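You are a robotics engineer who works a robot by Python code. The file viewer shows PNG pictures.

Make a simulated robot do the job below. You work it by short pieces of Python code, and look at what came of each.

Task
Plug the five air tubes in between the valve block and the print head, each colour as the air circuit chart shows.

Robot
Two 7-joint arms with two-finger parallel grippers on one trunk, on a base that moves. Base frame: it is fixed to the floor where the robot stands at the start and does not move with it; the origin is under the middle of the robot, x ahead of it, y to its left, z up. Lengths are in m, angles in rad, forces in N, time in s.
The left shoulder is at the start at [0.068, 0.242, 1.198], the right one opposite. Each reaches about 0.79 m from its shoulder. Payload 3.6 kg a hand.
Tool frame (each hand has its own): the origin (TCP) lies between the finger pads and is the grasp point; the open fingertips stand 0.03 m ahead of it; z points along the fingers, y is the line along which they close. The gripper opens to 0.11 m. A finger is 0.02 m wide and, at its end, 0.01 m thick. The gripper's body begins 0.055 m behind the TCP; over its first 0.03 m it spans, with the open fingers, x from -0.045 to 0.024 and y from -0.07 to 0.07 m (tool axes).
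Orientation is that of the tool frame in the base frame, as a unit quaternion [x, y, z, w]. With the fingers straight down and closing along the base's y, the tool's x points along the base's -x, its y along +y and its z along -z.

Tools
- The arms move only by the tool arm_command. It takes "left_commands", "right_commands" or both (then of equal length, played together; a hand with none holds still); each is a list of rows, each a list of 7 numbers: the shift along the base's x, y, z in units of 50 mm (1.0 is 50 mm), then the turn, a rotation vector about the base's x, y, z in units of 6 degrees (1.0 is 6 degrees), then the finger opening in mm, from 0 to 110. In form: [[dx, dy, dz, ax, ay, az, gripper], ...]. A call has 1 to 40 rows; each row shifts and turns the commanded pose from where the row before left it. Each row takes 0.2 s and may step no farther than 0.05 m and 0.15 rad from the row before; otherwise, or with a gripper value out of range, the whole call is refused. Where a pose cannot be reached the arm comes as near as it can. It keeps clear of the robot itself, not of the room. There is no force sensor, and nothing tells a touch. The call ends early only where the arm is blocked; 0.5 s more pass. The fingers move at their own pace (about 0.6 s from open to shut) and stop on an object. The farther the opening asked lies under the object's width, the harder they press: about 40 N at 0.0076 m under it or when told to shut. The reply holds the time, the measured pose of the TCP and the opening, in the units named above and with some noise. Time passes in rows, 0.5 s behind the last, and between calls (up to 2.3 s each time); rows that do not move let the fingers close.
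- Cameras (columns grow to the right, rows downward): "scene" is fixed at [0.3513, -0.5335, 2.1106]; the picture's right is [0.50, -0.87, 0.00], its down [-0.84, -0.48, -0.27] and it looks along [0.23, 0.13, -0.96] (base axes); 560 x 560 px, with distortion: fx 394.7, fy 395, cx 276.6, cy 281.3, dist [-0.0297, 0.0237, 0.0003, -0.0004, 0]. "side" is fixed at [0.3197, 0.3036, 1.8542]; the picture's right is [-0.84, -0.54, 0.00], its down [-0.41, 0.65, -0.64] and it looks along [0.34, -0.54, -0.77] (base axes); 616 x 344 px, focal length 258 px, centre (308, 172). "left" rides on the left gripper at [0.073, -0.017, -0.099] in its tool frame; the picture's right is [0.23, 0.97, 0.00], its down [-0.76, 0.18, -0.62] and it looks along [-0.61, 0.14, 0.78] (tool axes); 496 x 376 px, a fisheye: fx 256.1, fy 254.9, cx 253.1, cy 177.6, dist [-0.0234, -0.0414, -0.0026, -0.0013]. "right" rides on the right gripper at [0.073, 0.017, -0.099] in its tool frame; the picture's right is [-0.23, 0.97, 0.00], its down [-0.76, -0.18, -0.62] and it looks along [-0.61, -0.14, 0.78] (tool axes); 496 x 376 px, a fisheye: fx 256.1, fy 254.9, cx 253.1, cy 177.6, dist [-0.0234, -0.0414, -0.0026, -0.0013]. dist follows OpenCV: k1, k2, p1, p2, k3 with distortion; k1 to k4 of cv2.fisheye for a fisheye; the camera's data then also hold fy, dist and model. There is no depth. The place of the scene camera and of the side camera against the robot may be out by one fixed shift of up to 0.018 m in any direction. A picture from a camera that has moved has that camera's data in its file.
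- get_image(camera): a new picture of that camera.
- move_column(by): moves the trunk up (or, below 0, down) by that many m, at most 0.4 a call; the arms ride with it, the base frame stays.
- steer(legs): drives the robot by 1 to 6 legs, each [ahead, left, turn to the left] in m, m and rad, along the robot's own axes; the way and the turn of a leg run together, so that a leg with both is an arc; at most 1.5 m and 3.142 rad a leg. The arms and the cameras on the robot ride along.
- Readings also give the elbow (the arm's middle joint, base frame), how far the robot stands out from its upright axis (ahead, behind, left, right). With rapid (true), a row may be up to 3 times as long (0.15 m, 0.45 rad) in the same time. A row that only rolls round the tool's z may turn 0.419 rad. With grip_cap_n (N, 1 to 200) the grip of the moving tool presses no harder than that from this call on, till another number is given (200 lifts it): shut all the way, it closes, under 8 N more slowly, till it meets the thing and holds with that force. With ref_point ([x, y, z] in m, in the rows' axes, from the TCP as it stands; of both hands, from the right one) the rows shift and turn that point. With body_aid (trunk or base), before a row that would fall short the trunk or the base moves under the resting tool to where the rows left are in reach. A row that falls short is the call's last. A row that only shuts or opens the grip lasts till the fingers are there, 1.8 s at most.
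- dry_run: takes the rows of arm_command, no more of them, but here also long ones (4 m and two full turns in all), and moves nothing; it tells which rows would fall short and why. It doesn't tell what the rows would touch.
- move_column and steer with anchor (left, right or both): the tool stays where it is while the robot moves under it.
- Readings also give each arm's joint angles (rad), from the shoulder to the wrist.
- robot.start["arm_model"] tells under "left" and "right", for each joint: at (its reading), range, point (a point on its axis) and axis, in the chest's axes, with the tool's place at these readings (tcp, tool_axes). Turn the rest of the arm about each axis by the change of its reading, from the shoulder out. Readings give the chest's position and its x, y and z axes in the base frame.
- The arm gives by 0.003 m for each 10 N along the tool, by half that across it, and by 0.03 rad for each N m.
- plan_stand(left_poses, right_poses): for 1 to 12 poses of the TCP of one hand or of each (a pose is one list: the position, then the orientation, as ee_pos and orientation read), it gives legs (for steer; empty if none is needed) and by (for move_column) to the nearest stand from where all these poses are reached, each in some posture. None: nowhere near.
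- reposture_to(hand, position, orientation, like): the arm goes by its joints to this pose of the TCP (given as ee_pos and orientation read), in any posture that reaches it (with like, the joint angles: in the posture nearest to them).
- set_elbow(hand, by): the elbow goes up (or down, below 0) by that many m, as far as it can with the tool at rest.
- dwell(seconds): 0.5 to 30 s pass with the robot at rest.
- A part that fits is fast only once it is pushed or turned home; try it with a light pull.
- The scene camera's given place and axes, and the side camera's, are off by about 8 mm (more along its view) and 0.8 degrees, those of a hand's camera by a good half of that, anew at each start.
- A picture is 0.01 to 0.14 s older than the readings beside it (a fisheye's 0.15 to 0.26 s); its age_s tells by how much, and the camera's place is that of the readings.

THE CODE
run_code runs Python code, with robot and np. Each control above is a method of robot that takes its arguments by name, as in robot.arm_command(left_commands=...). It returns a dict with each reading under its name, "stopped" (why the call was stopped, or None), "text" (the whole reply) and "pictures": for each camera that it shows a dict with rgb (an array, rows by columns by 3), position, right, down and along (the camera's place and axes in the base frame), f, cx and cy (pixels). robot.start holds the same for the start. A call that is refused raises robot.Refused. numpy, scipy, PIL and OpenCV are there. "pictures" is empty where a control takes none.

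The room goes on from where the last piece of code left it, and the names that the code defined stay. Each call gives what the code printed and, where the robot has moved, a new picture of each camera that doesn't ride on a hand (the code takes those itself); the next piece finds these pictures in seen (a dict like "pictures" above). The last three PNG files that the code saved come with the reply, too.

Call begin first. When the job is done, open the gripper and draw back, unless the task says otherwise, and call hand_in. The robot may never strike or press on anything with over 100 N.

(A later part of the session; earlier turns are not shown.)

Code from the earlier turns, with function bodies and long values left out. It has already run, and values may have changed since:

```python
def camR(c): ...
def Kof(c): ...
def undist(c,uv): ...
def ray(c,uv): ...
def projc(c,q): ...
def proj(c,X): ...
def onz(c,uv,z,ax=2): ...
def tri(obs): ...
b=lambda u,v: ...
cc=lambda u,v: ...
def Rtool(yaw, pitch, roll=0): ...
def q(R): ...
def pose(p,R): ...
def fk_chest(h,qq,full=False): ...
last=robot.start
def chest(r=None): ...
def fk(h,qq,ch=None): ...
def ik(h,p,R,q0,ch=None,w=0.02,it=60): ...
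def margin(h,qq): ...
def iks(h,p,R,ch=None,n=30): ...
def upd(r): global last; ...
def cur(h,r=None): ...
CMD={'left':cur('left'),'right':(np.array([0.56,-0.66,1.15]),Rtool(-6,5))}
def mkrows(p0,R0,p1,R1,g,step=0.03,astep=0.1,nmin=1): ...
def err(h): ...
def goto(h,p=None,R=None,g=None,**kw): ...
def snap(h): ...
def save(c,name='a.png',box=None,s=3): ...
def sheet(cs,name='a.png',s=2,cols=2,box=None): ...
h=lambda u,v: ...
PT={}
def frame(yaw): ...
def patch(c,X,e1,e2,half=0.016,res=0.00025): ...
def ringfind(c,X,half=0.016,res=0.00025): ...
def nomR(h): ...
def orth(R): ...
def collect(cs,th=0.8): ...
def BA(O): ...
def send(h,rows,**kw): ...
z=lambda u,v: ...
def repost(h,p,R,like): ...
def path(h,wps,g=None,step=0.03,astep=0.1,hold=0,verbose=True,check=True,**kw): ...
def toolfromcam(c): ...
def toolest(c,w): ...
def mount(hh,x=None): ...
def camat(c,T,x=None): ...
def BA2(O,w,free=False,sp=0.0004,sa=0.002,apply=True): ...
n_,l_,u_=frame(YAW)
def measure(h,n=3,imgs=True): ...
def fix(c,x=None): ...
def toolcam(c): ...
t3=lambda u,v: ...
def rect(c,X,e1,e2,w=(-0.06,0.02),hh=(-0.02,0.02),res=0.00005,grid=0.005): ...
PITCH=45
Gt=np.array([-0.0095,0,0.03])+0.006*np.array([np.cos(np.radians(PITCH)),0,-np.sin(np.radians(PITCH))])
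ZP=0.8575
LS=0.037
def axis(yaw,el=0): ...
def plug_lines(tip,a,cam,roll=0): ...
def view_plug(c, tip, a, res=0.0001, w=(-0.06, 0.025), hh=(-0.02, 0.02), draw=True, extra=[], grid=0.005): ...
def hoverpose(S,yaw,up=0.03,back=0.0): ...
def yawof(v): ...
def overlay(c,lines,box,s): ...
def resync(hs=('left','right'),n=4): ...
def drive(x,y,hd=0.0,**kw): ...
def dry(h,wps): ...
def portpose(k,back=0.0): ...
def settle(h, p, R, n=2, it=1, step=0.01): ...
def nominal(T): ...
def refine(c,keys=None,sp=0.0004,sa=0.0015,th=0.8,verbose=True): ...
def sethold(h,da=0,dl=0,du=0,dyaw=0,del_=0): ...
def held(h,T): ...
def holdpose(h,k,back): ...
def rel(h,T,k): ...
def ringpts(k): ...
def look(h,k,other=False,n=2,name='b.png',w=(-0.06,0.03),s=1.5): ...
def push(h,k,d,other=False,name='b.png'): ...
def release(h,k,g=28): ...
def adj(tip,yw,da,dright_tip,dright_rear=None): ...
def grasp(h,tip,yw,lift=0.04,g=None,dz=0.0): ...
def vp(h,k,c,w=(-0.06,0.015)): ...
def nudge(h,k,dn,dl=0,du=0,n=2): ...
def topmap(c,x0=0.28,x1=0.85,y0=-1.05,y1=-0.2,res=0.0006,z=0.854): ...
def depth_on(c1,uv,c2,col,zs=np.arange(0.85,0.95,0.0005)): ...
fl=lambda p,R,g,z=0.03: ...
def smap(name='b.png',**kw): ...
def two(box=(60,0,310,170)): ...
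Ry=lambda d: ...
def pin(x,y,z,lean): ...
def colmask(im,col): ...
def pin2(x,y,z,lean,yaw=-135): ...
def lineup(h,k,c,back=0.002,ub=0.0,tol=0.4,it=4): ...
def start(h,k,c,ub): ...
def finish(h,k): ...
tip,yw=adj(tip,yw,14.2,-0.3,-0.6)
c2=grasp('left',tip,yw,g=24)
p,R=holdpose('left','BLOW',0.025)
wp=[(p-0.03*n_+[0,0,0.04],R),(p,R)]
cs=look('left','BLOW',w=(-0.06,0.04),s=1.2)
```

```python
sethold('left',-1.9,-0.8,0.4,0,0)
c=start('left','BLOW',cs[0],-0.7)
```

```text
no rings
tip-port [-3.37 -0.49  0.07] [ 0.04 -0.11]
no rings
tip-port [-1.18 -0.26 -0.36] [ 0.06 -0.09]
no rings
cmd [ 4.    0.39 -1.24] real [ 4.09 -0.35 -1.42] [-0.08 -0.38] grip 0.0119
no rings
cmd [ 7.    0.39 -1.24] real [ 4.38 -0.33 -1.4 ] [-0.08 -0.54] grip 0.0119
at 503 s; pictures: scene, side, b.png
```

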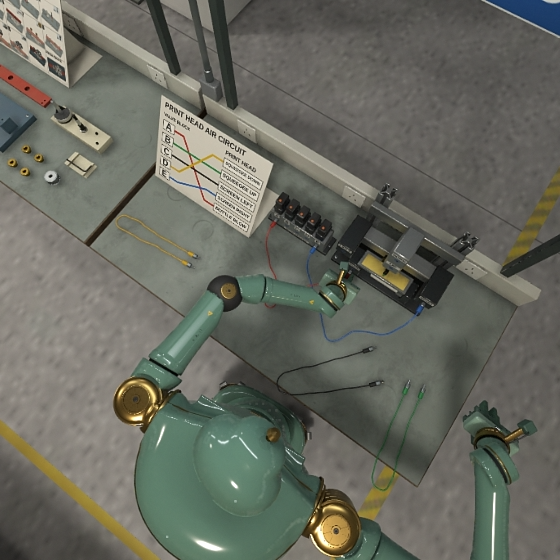

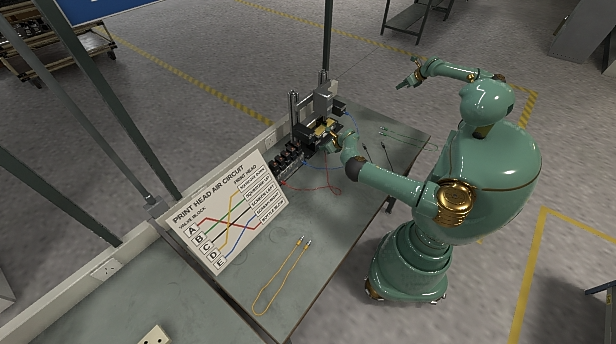

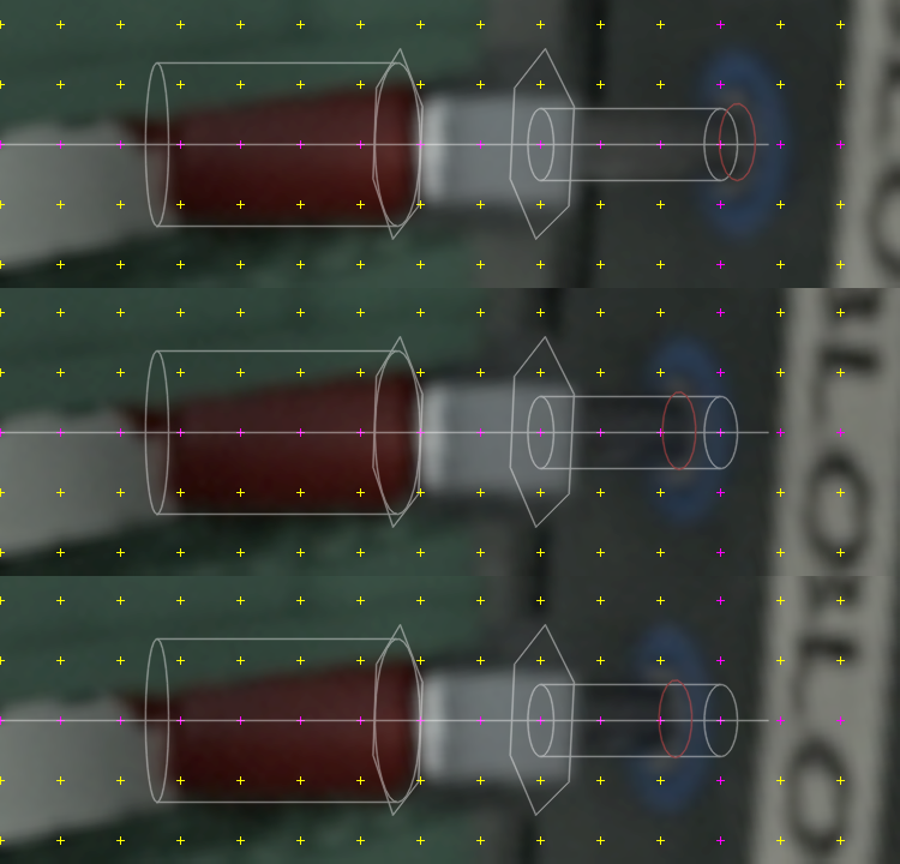

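```python
def finish(h,k):
    ims=[]
    for t in [13,19,23,11.3]:
        c=nudge(h,k,t-rel(h,CMD[h],k)[0][0],n=2 if t in (13,19) else 3); e=rel(h,c['T'],k)[0][0]
        if t>=22 or t<12: ims.append(vp(h,k,c))
        if t==13 and e<7 or t==19 and e<11 or t in (23,11.3) and e<13.5:
            save(np.vstack(ims+[vp(h,k,c)]),'b.png',s=1.2); print('NOT HOME'); return False
    release(h,k)
    c=refine(measure(h,2),verbose=False); ims.append(view_plug(c,PT[k]+0.015*n_,n_,w=(-0.06,0.015),hh=(-0.012,0.012)))
    save(np.vstack(ims),'b.png',s=1.2); return True
goto('left',CMD['left'][0]-0.0005*l_,verbose=False)
ok=finish('left','BLOW')
```

```text
no rings
cmd [13.   -0.11 -1.24] real [ 8.66 -1.05 -0.58] [ 0.07 -0.65] grip 0.0119
cmd [19.   -0.11 -1.24] real [14.66 -0.35 -0.97] [ 0.13 -0.74] grip 0.0119
cmd [23.   -0.11 -1.24] real [14.54 -0.52 -0.82] [ 0.14 -1.2 ] grip 0.0119
cmd [11.3  -0.11 -1.24] real [14.47 -0.33 -0.7 ] [-0.04  0.19] grip 0.0119
left at [ 0.7208 -0.546   0.9547] err mm [-0.3 -1.4  0.1] deg [0.03 0.39 0.19] grip 0.028 marg 0.49 t 515.4
at 516 s; pictures: scene, side, b.png
```

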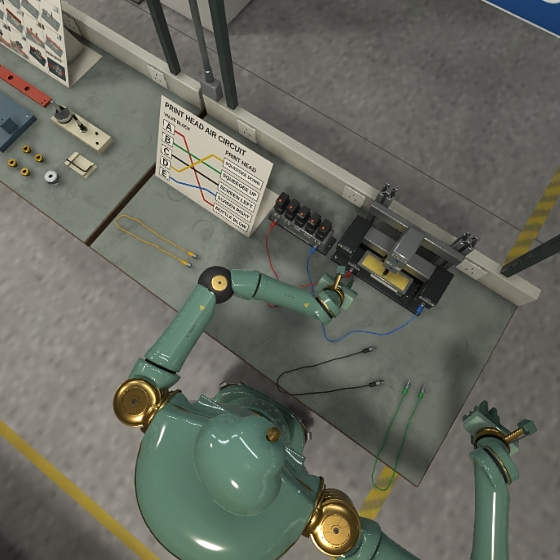

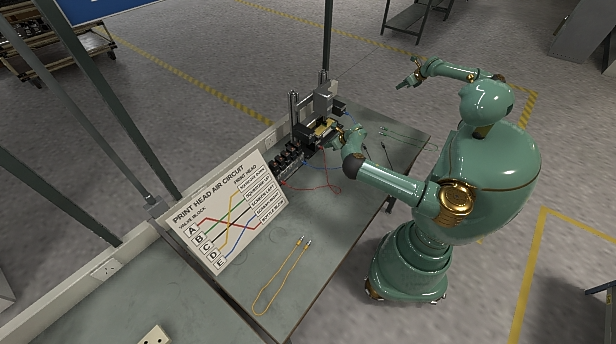

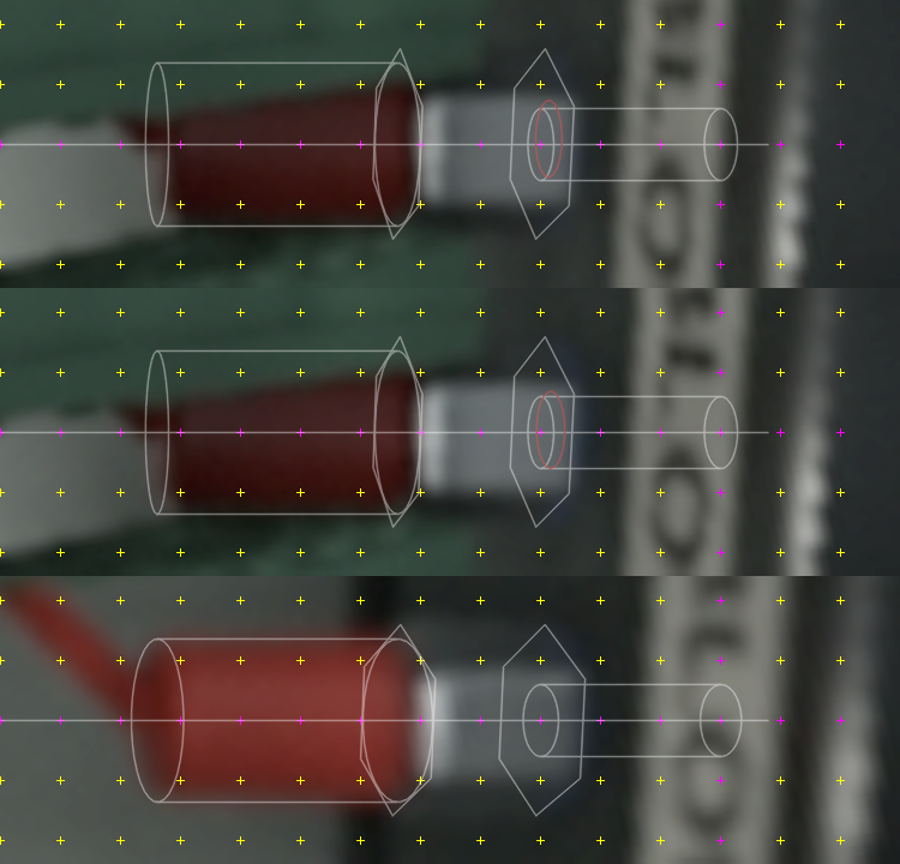

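```python
print(LS,Gt,PITCH,ZP)
print(dry('left',[(np.array([0.66,-0.50,1.05]),CMD['left'][1]),(np.array([0.60,-0.35,1.10]),CMD['left'][1])]))
path('left',[(np.array([0.66,-0.50,1.05]),None),(np.array([0.60,-0.35,1.10]),None)],step=0.03)
c=smap('b.png',x0=0.25,x1=0.9,y0=-1.05,y1=-0.15,res=0.0008)
```

```text
0.037 [-0.0053  0.      0.0258] 45 0.8575
every row is in reach
left at [ 0.5979 -0.3519  1.1   ] err mm [-2.1 -1.9  0. ] deg [0.02 0.29 0.2 ] grip 0.028 marg 0.22 t 519.1
at 519 s; pictures: scene, side, b.png
```

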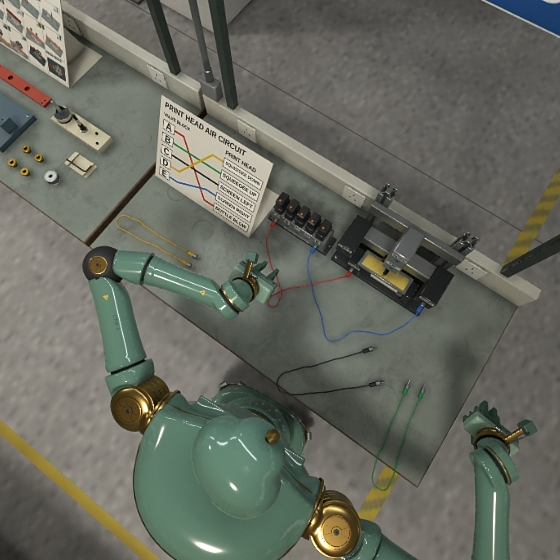

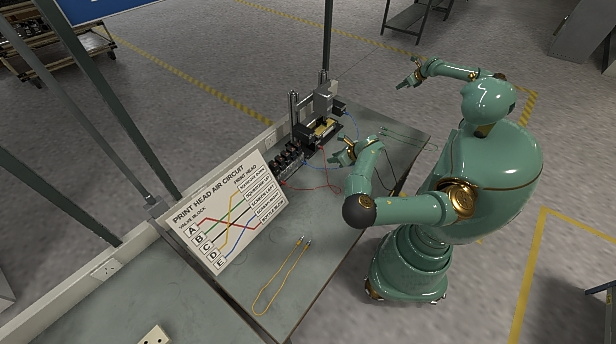

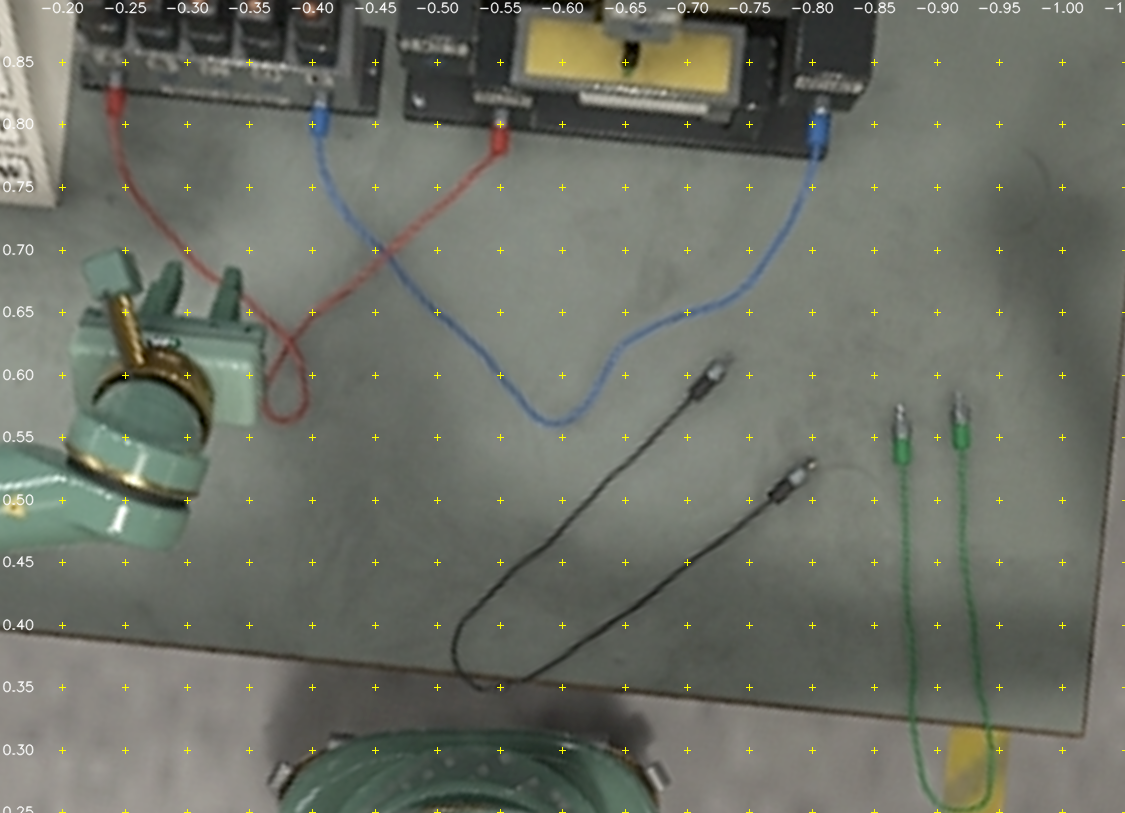

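```python
def reach(h,p,R,bx,by):
    b=last['robot x, y, heading']; d=np.array([b[0]-bx,b[1]-by,0])
    qq,e=ik(h,np.array(p)+d,R,np.array(last[h+'_joint angles']),None)
    m=margin(h,qq); return round(float(e),4),round(float(m.min()),2),int(m.argmin())+1
for b in [(0.10,-0.52),(0.04,-0.52),(0.0,-0.52),(0.04,-0.45),(0.0,-0.45),(0.0,-0.6),(-0.05,-0.5)]:
    print(b,'R',reach('right',*hoverpose((0.507,-0.775,ZP),-52,0.0),*b),reach('right',*hoverpose((0.507,-0.775,ZP),-52,0.08),*b),'L',reach('left',*hoverpose((0.59,-0.715,ZP),-45,0.0),*b))
print(last['left_joint angles'],last['right_joint angles'])
```

```text
(0.1, -0.52) R (0.0001, 0.14, 6) (0.0001, 0.11, 6) L (0.0, 0.27, 2)
(0.04, -0.52) R (0.0, 0.41, 6) (0.0, 0.25, 6) L (0.0, 0.23, 2)
(0.0, -0.52) R (0.0001, 0.56, 6) (0.0002, 0.39, 6) L (0.0001, 0.17, 2)
(0.04, -0.45) R (0.0, 0.45, 4) (0.0, 0.31, 4) L (0.0135, 0.0, 2)
(0.0, -0.45) R (0.0, 0.6, 4) (0.0, 0.47, 4) L (0.0974, 0.0, 2)
(0.0, -0.6) R (0.0, 0.37, 6) (0.0, 0.28, 6) L (0.0002, 0.44, 2)
(-0.05, -0.5) R (0.0, 0.78, 6) (0.0, 0.59, 6) L (0.0809, 0.0, 2)
[2.098, 0.85, -1.862, 2.293, 1.41, -1.496, -1.218] [1.744, 1.698, -1.433, 2.114, 1.632, -1.356, -2.103]
at 519 s; pictures: none, as the robot has not moved
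```

```python
drive(0.04,-0.53)
tipK=np.array([0.615,-0.737,ZP]); ywK=-46
p,R=hoverpose(tipK-LS*axis(ywK),ywK,0.04)
path('left',[(np.array([0.56,-0.58,1.04]),Rtool(-35,45)),(p+[0,0,0.04],R),(p,R)],g=24,step=0.035)
c=measure('left',3)
save(c,'a.png',s=2); save(view_plug(c,tipK,axis(ywK)),'b.png',s=1.2)
```

```text
base [0.0386, -0.5279, -0.003] None [ 0.5345 -0.3629  1.0995] [ 0.4869 -1.0179  1.1008]
left at [ 0.5784 -0.7006  0.9203] err mm [-0.8 -0.6  0.9] deg [-0.01  0.06  0.23] grip 0.0238 marg 0.34 t 525.7
at 527 s; pictures: scene, side, a.png, b.png
```

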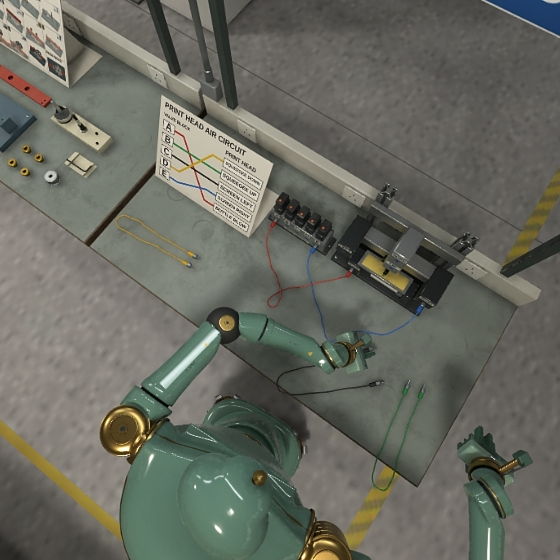

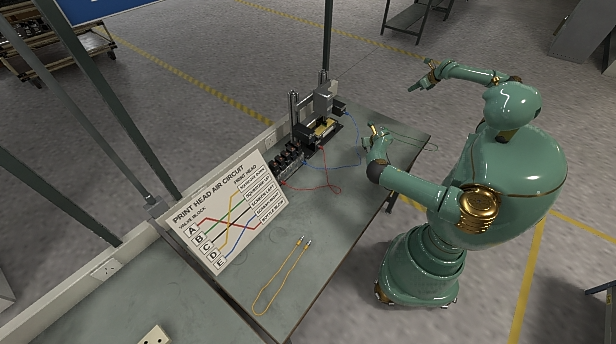

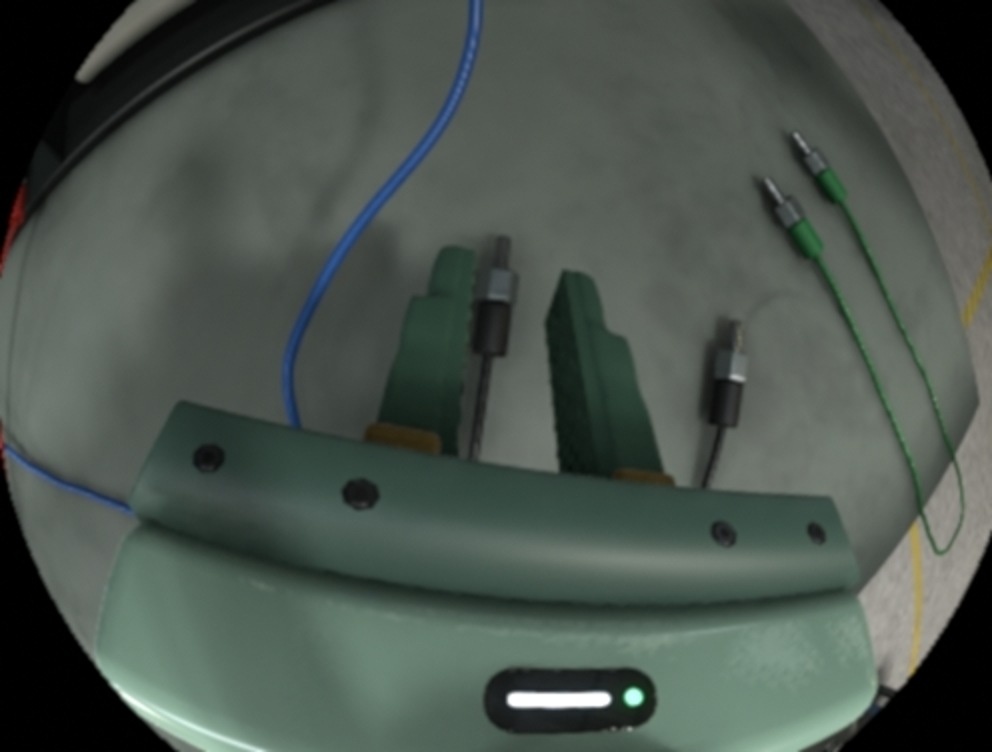

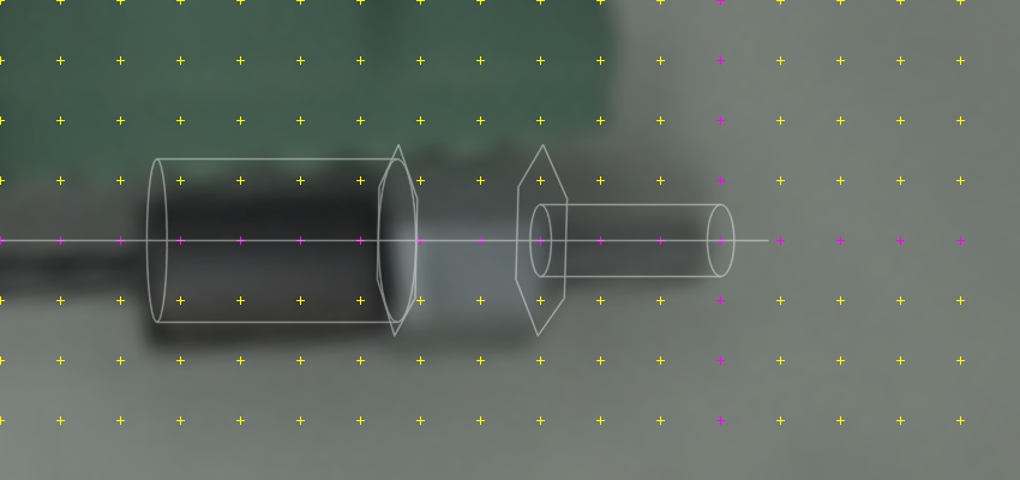

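```python
tipK,ywK=adj(tipK,ywK,-0.8,0.3,2.3)
CMD['left']=c['T']
c=grasp('left',tipK,ywK,g=24)
```

```text
err [-0.9 -1.9 -0.4]
err [1.6 1.3 2. ]
closed err [0.5 1.3 0.2] grip 0.0124
left at [ 0.5759 -0.7004  0.9198] err mm [0.3 1.8 0.9] deg [ 0.26  0.22 -0.07] grip 0.0124 marg 0.34 t 535.8
at 537 s; pictures: scene, side, b.png, a.png
```

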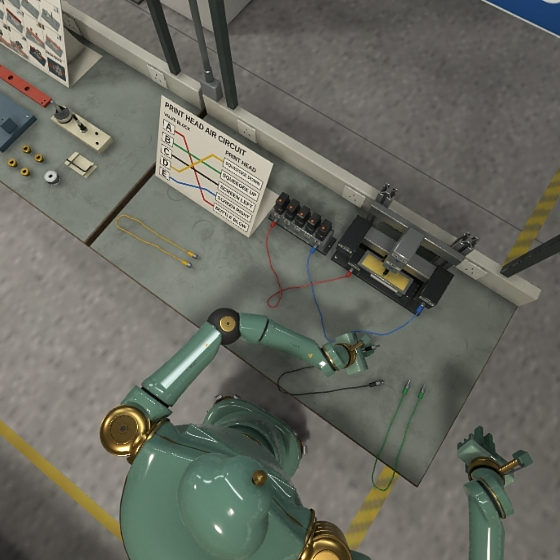

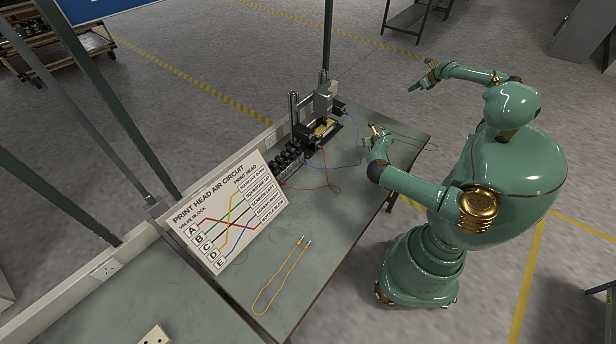

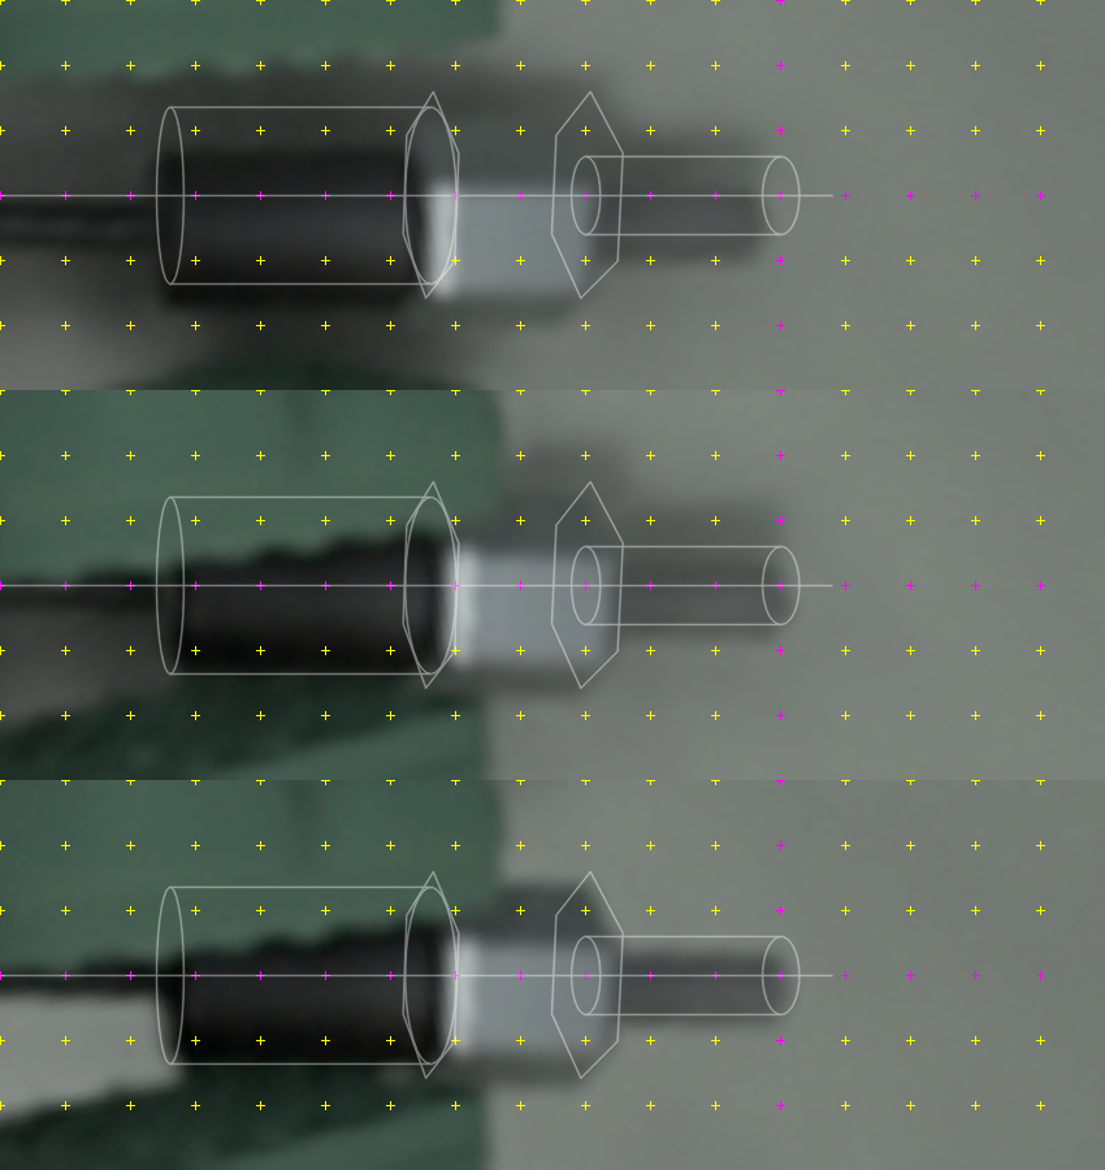

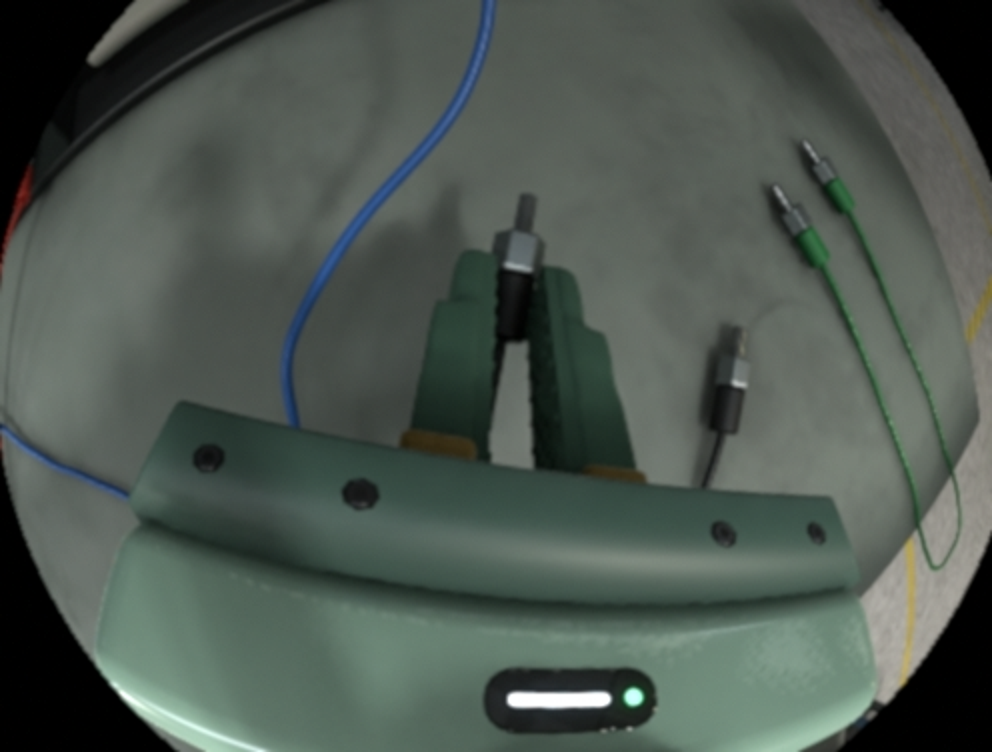

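```python
sethold('left',0.8,-0.8,-0.2)
print(onz(c,h(735,325),ZP),onz(c,h(725,430),ZP))
path('left',[(np.array([0.56,-0.66,0.98]),Rtool(-38,45)),(np.array([0.56,-0.48,1.02]),Rtool(-15,45))],step=0.02)
cs=smap('b.png',x0=0.25,x1=0.9,y0=-1.05,y1=-0.15,res=0.0008)
```

```text
[ 0.53   -0.802   0.8575] [ 0.4959 -0.7708  0.8575]
left at [ 0.5634 -0.4787  1.0193] err mm [ 3.4  1.3 -0.7] deg [ 0.16  0.28 -0.  ] grip 0.0124 marg 0.46 t 540.1
at 540 s; pictures: scene, side, b.png
```

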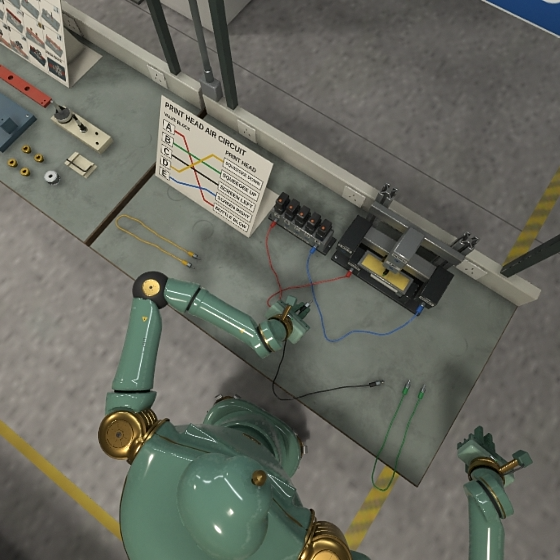

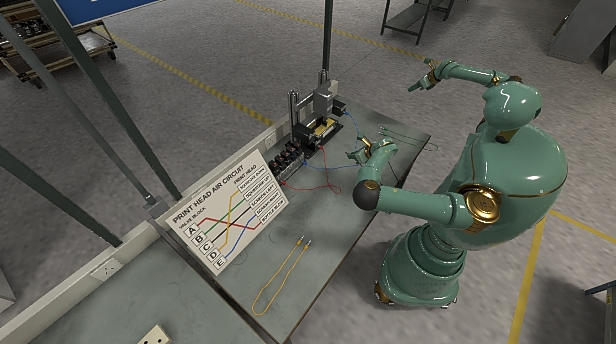

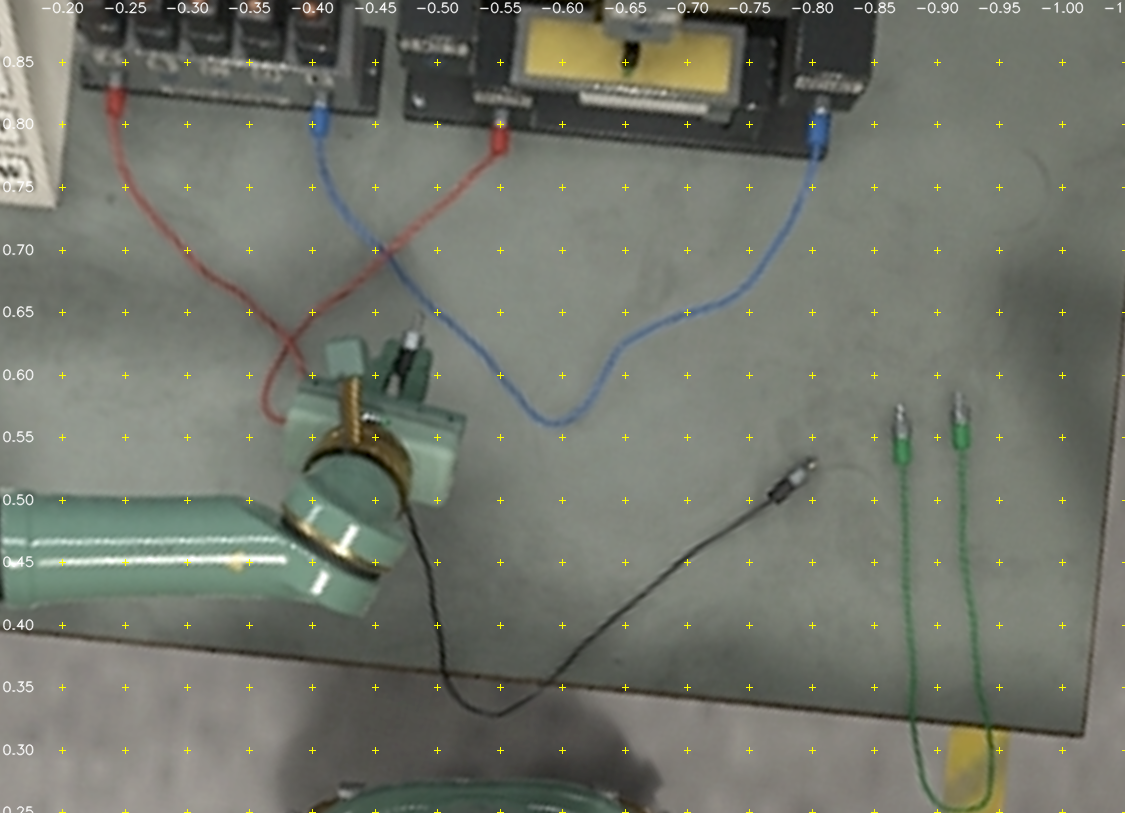

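```python
tipK2=np.array([0.530,-0.802,ZP]); ywK2=-45
p,R=hoverpose(tipK2-LS*axis(ywK2),ywK2,0.035)
path('right',[(np.array([0.51,-0.86,1.02]),Rtool(-35,45)),(p+[0,0,0.04],R),(p,R)],g=24,step=0.03)
c=measure('right',3)
save(c,'a.png',s=2); save(view_plug(c,tipK2,axis(ywK2)),'b.png',s=1.2)
```

```text
right at [ 0.4939 -0.7663  0.9123] err mm [ 0.3 -0.7 -2.1] deg [-0.26 -0.25 -0.13] grip 0.0237 marg 0.38 t 542.9
at 544 s; pictures: scene, side, a.png, b.png
```

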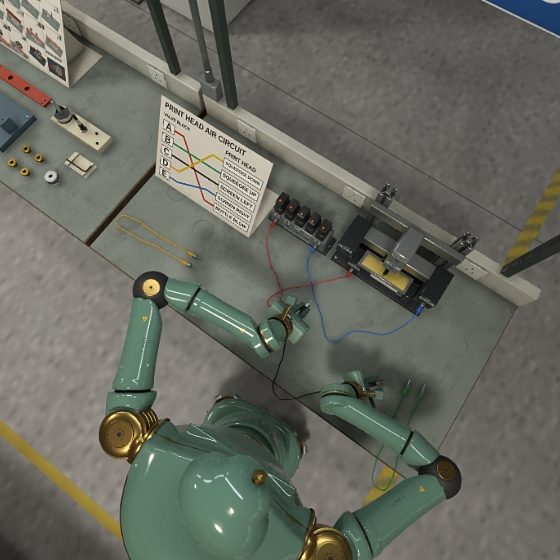

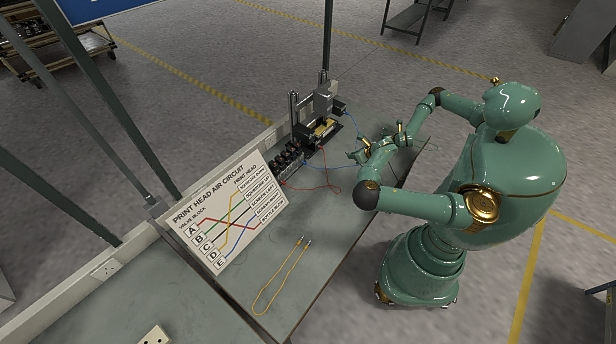

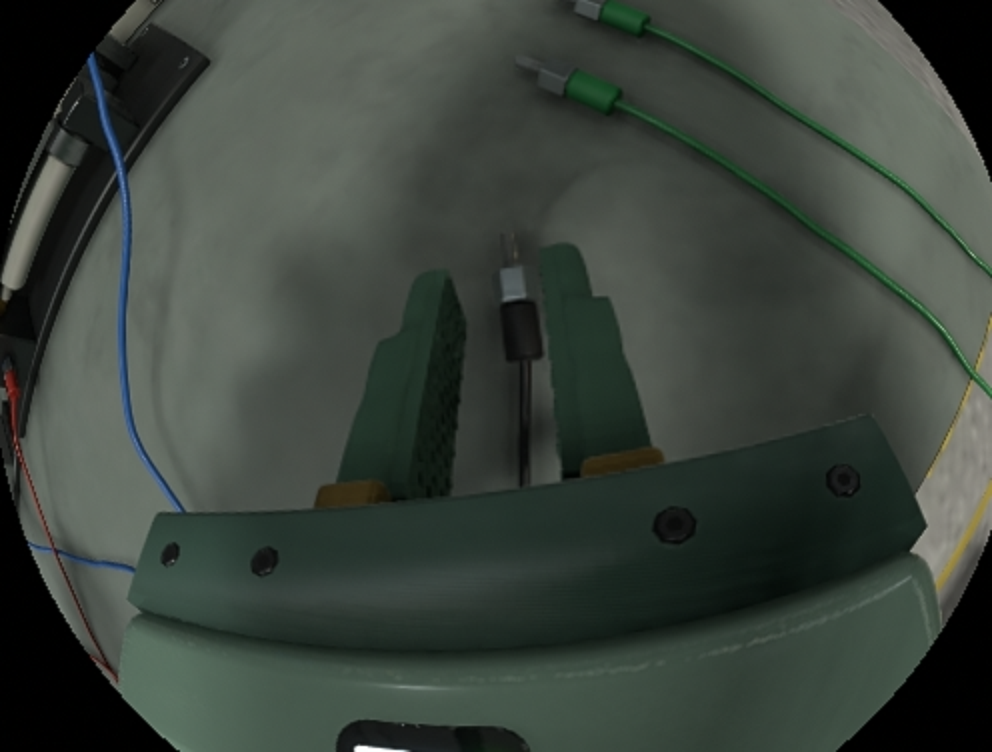

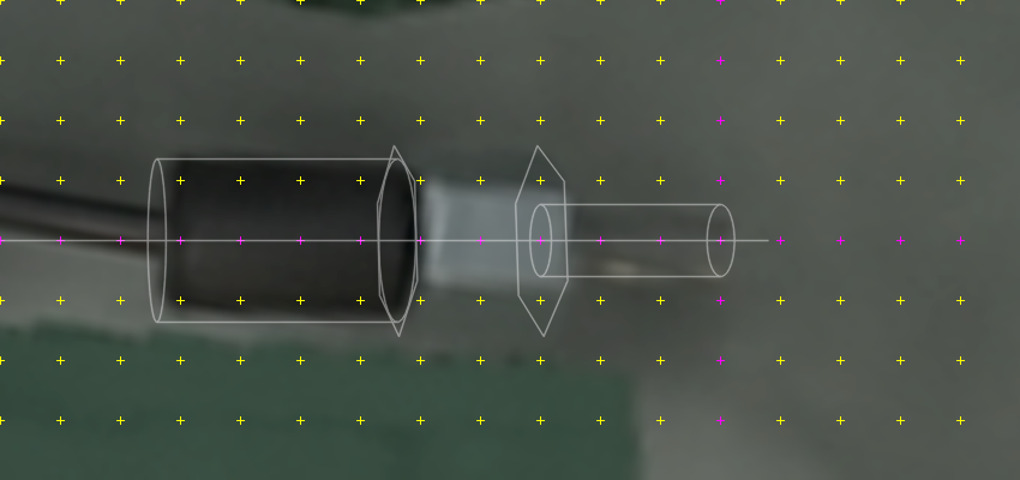

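```python
tipK2,ywK2=adj(tipK2,ywK2,1.0,0.4,-0.5)
CMD['right']=c['T']
c=grasp('right',tipK2,ywK2,g=24)
```

```text
err [ 1.  -0.7  0.6]
err [-0.9  0.7 -0.1]
closed err [-0.2  1.4  0.1] grip 0.0121
right at [ 0.4944 -0.764   0.9202] err mm [-1.   2.4 -0.3] deg [-0.17 -0.08 -0.34] grip 0.0121 marg 0.38 t 552.6
at 554 s; pictures: scene, side, b.png, a.png
```

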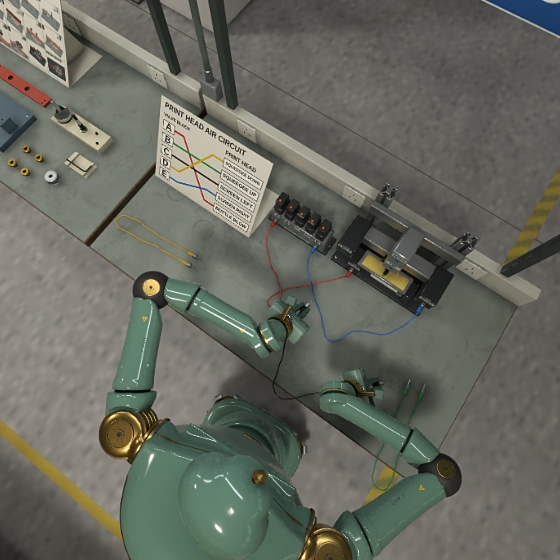

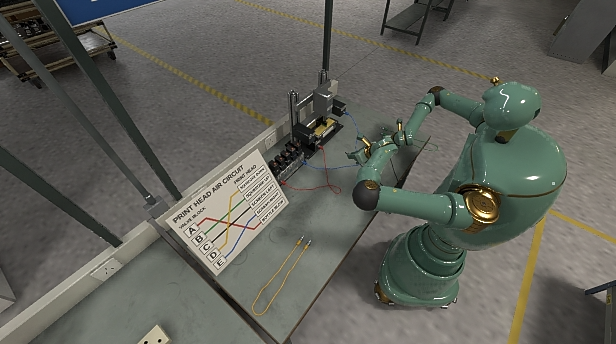

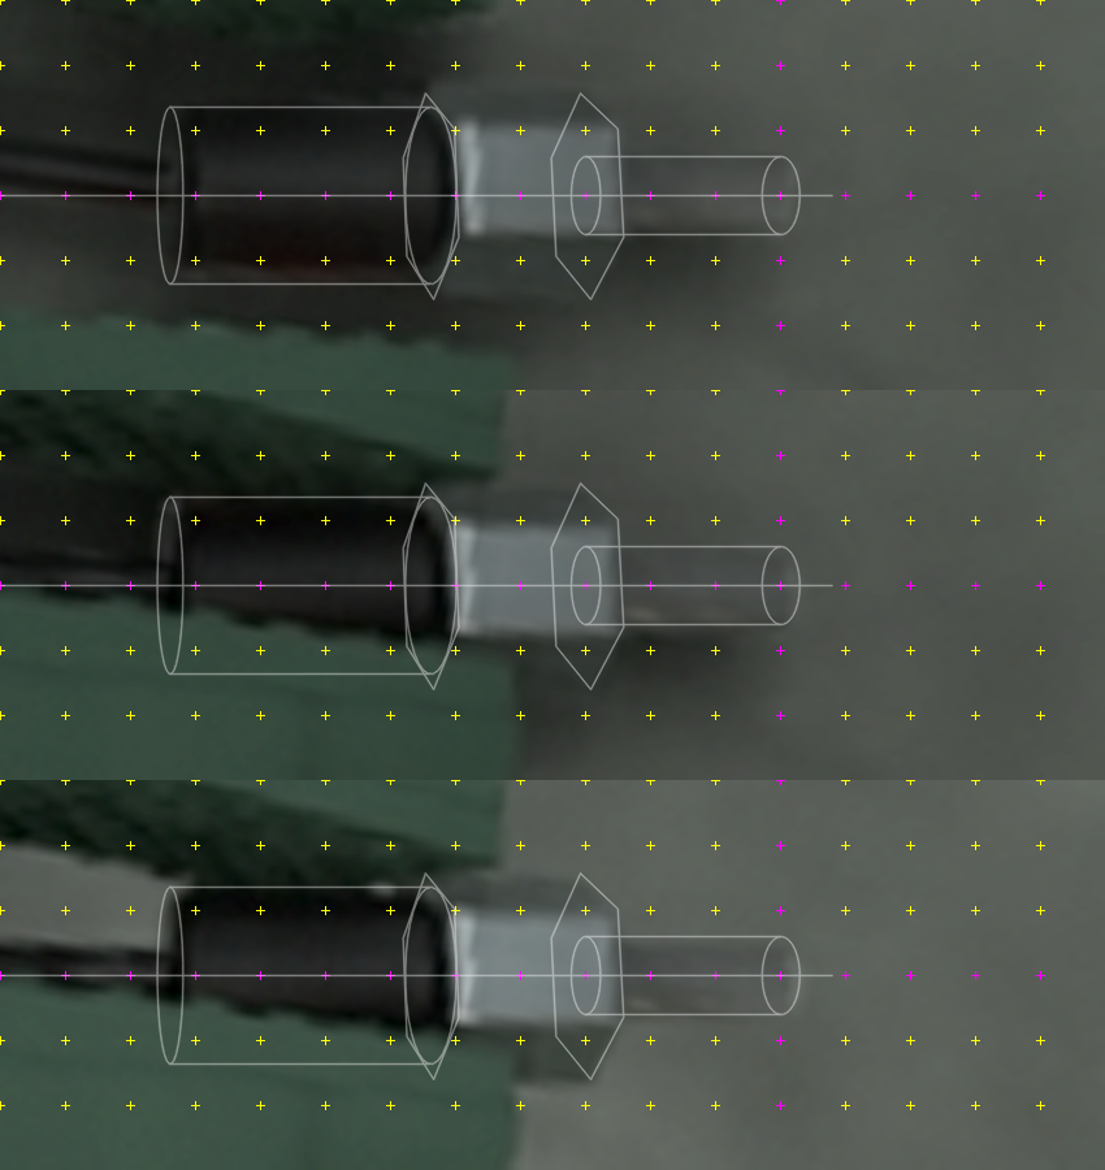

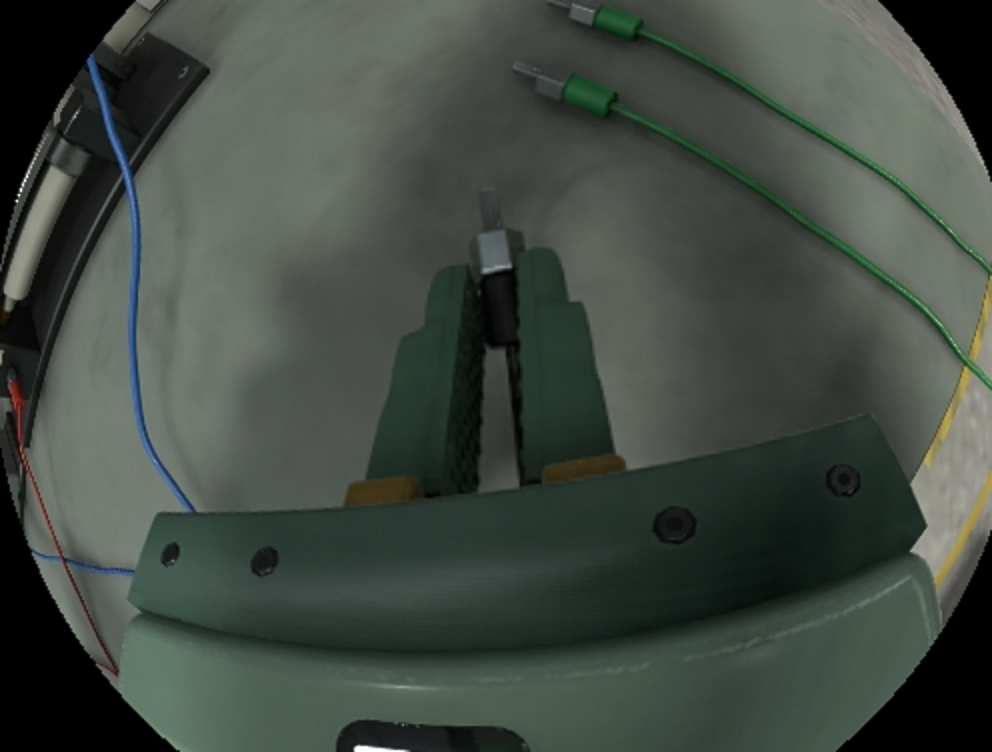

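```python
sethold('right',0.0,-0.2,-0.1,-0.5)
path('right',[(np.array([0.51,-0.76,0.99]),Rtool(-35,45)),(np.array([0.56,-0.73,1.05]),Rtool(-8,45))],step=0.02)
drive(0.11,-0.40)
p,R=holdpose('left','C',0.025)
print(p, dry('left',[(p-0.05*n_+[0,0,0.06],R),(p,R),(p+0.05*n_,R)]))
p,R=holdpose('right','LEFT',0.025)
print(p, dry('right',[(p-0.05*n_+[0,0,0.03],R),(p,R),(p+0.05*n_,R)]))
```

```text
right at [ 0.5587 -0.7277  1.0497] err mm [-1.3  2.3 -0.3] deg [-0.12 -0.66 -0.22] grip 0.0121 marg 0.31 t 555.9
base [0.1131, -0.4022, -0.006] None [ 0.635  -0.3473  1.02  ] [ 0.6316 -0.5989  1.0495]
[ 0.7408 -0.3251  0.9179] every row is in reach
[ 0.7235 -0.4955  1.0012] every row is in reach
at 560 s; pictures: scene, side
```

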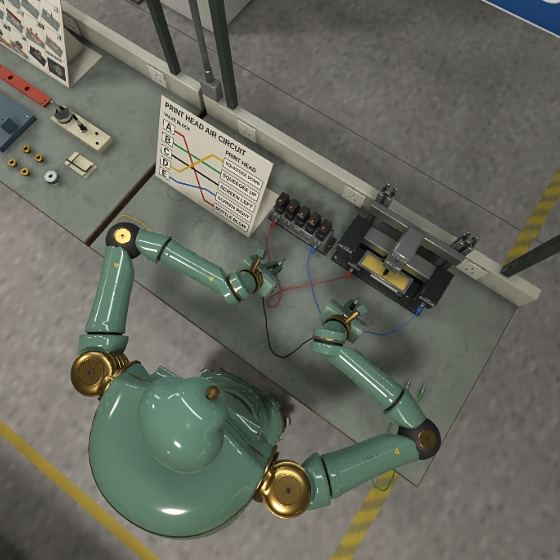

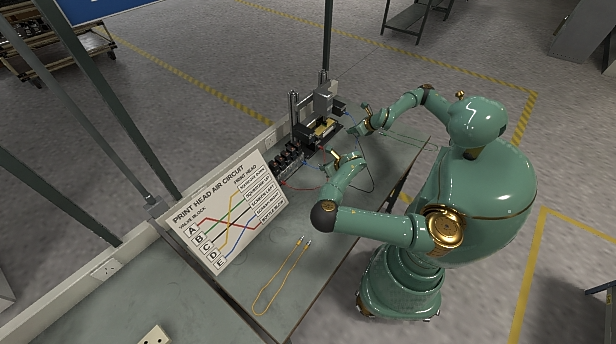

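```python
p,R=holdpose('left','C',0.025)
path('left',[(p-0.04*n_+[0,0,0.06],R),(p-0.008*n_+[0,0,0.015],R),(p,R)],step=0.015)
cs=look('left','C',w=(-0.06,0.04),s=1.2); c=cs[0]
save(c,'a.png',s=2)
```

```text
left at [ 0.74   -0.3255  0.9188] err mm [-0.8 -0.4  0.9] deg [-0.03  0.04 -0.31] grip 0.0124 marg 0.71 t 562.6
left rings ['B', 'C', 'D'] shift [0.37 1.03 0.02] [ 0.02 -0.01  0.04] res px 0.06
tip-port [-24.89  -0.11   0.5 ] [-0.26 -0.01]
at 564 s; pictures: scene, side, b.png, a.png
```

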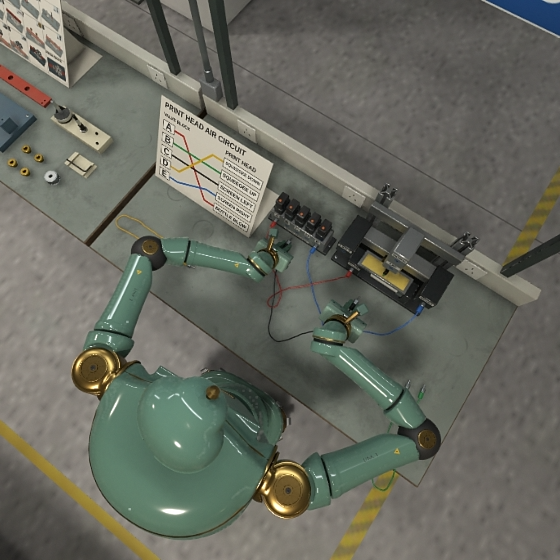

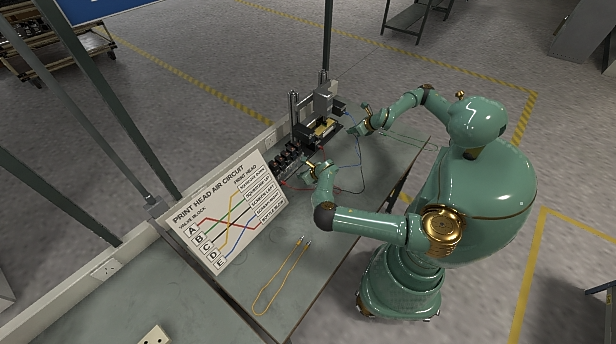

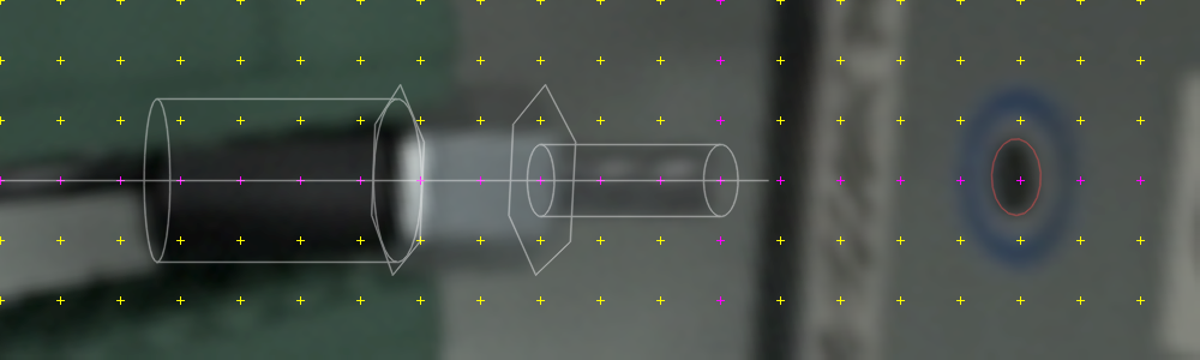

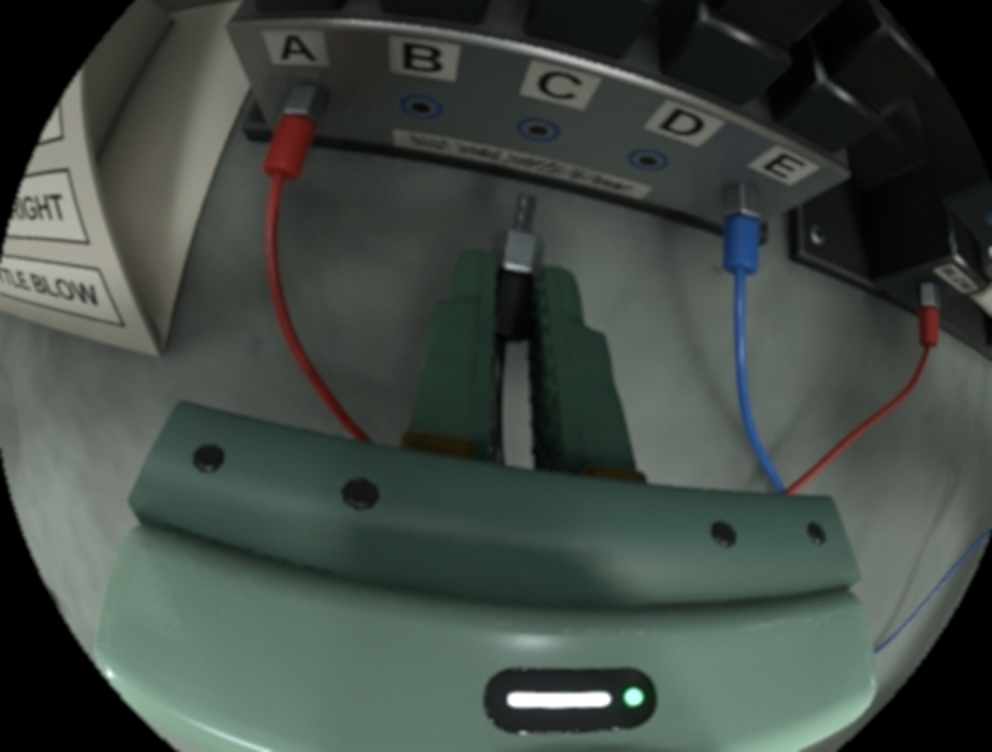

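```python
sethold('left',0.2,-0.8,-0.2)
c=start('left','C',c,-0.6)
```

```text
tip-port [-2.34  0.31 -0.22] [0.   0.13]
cmd [ 4.  -0.  -0.6] real [ 3.93 -0.16 -0.94] [ 0.25 -0.13] grip 0.0124
cmd [ 7.  -0.  -0.6] real [ 5.85 -0.21 -0.94] [ 0.06 -0.2 ] grip 0.0124
at 571 s; pictures: scene, side, b.png
```

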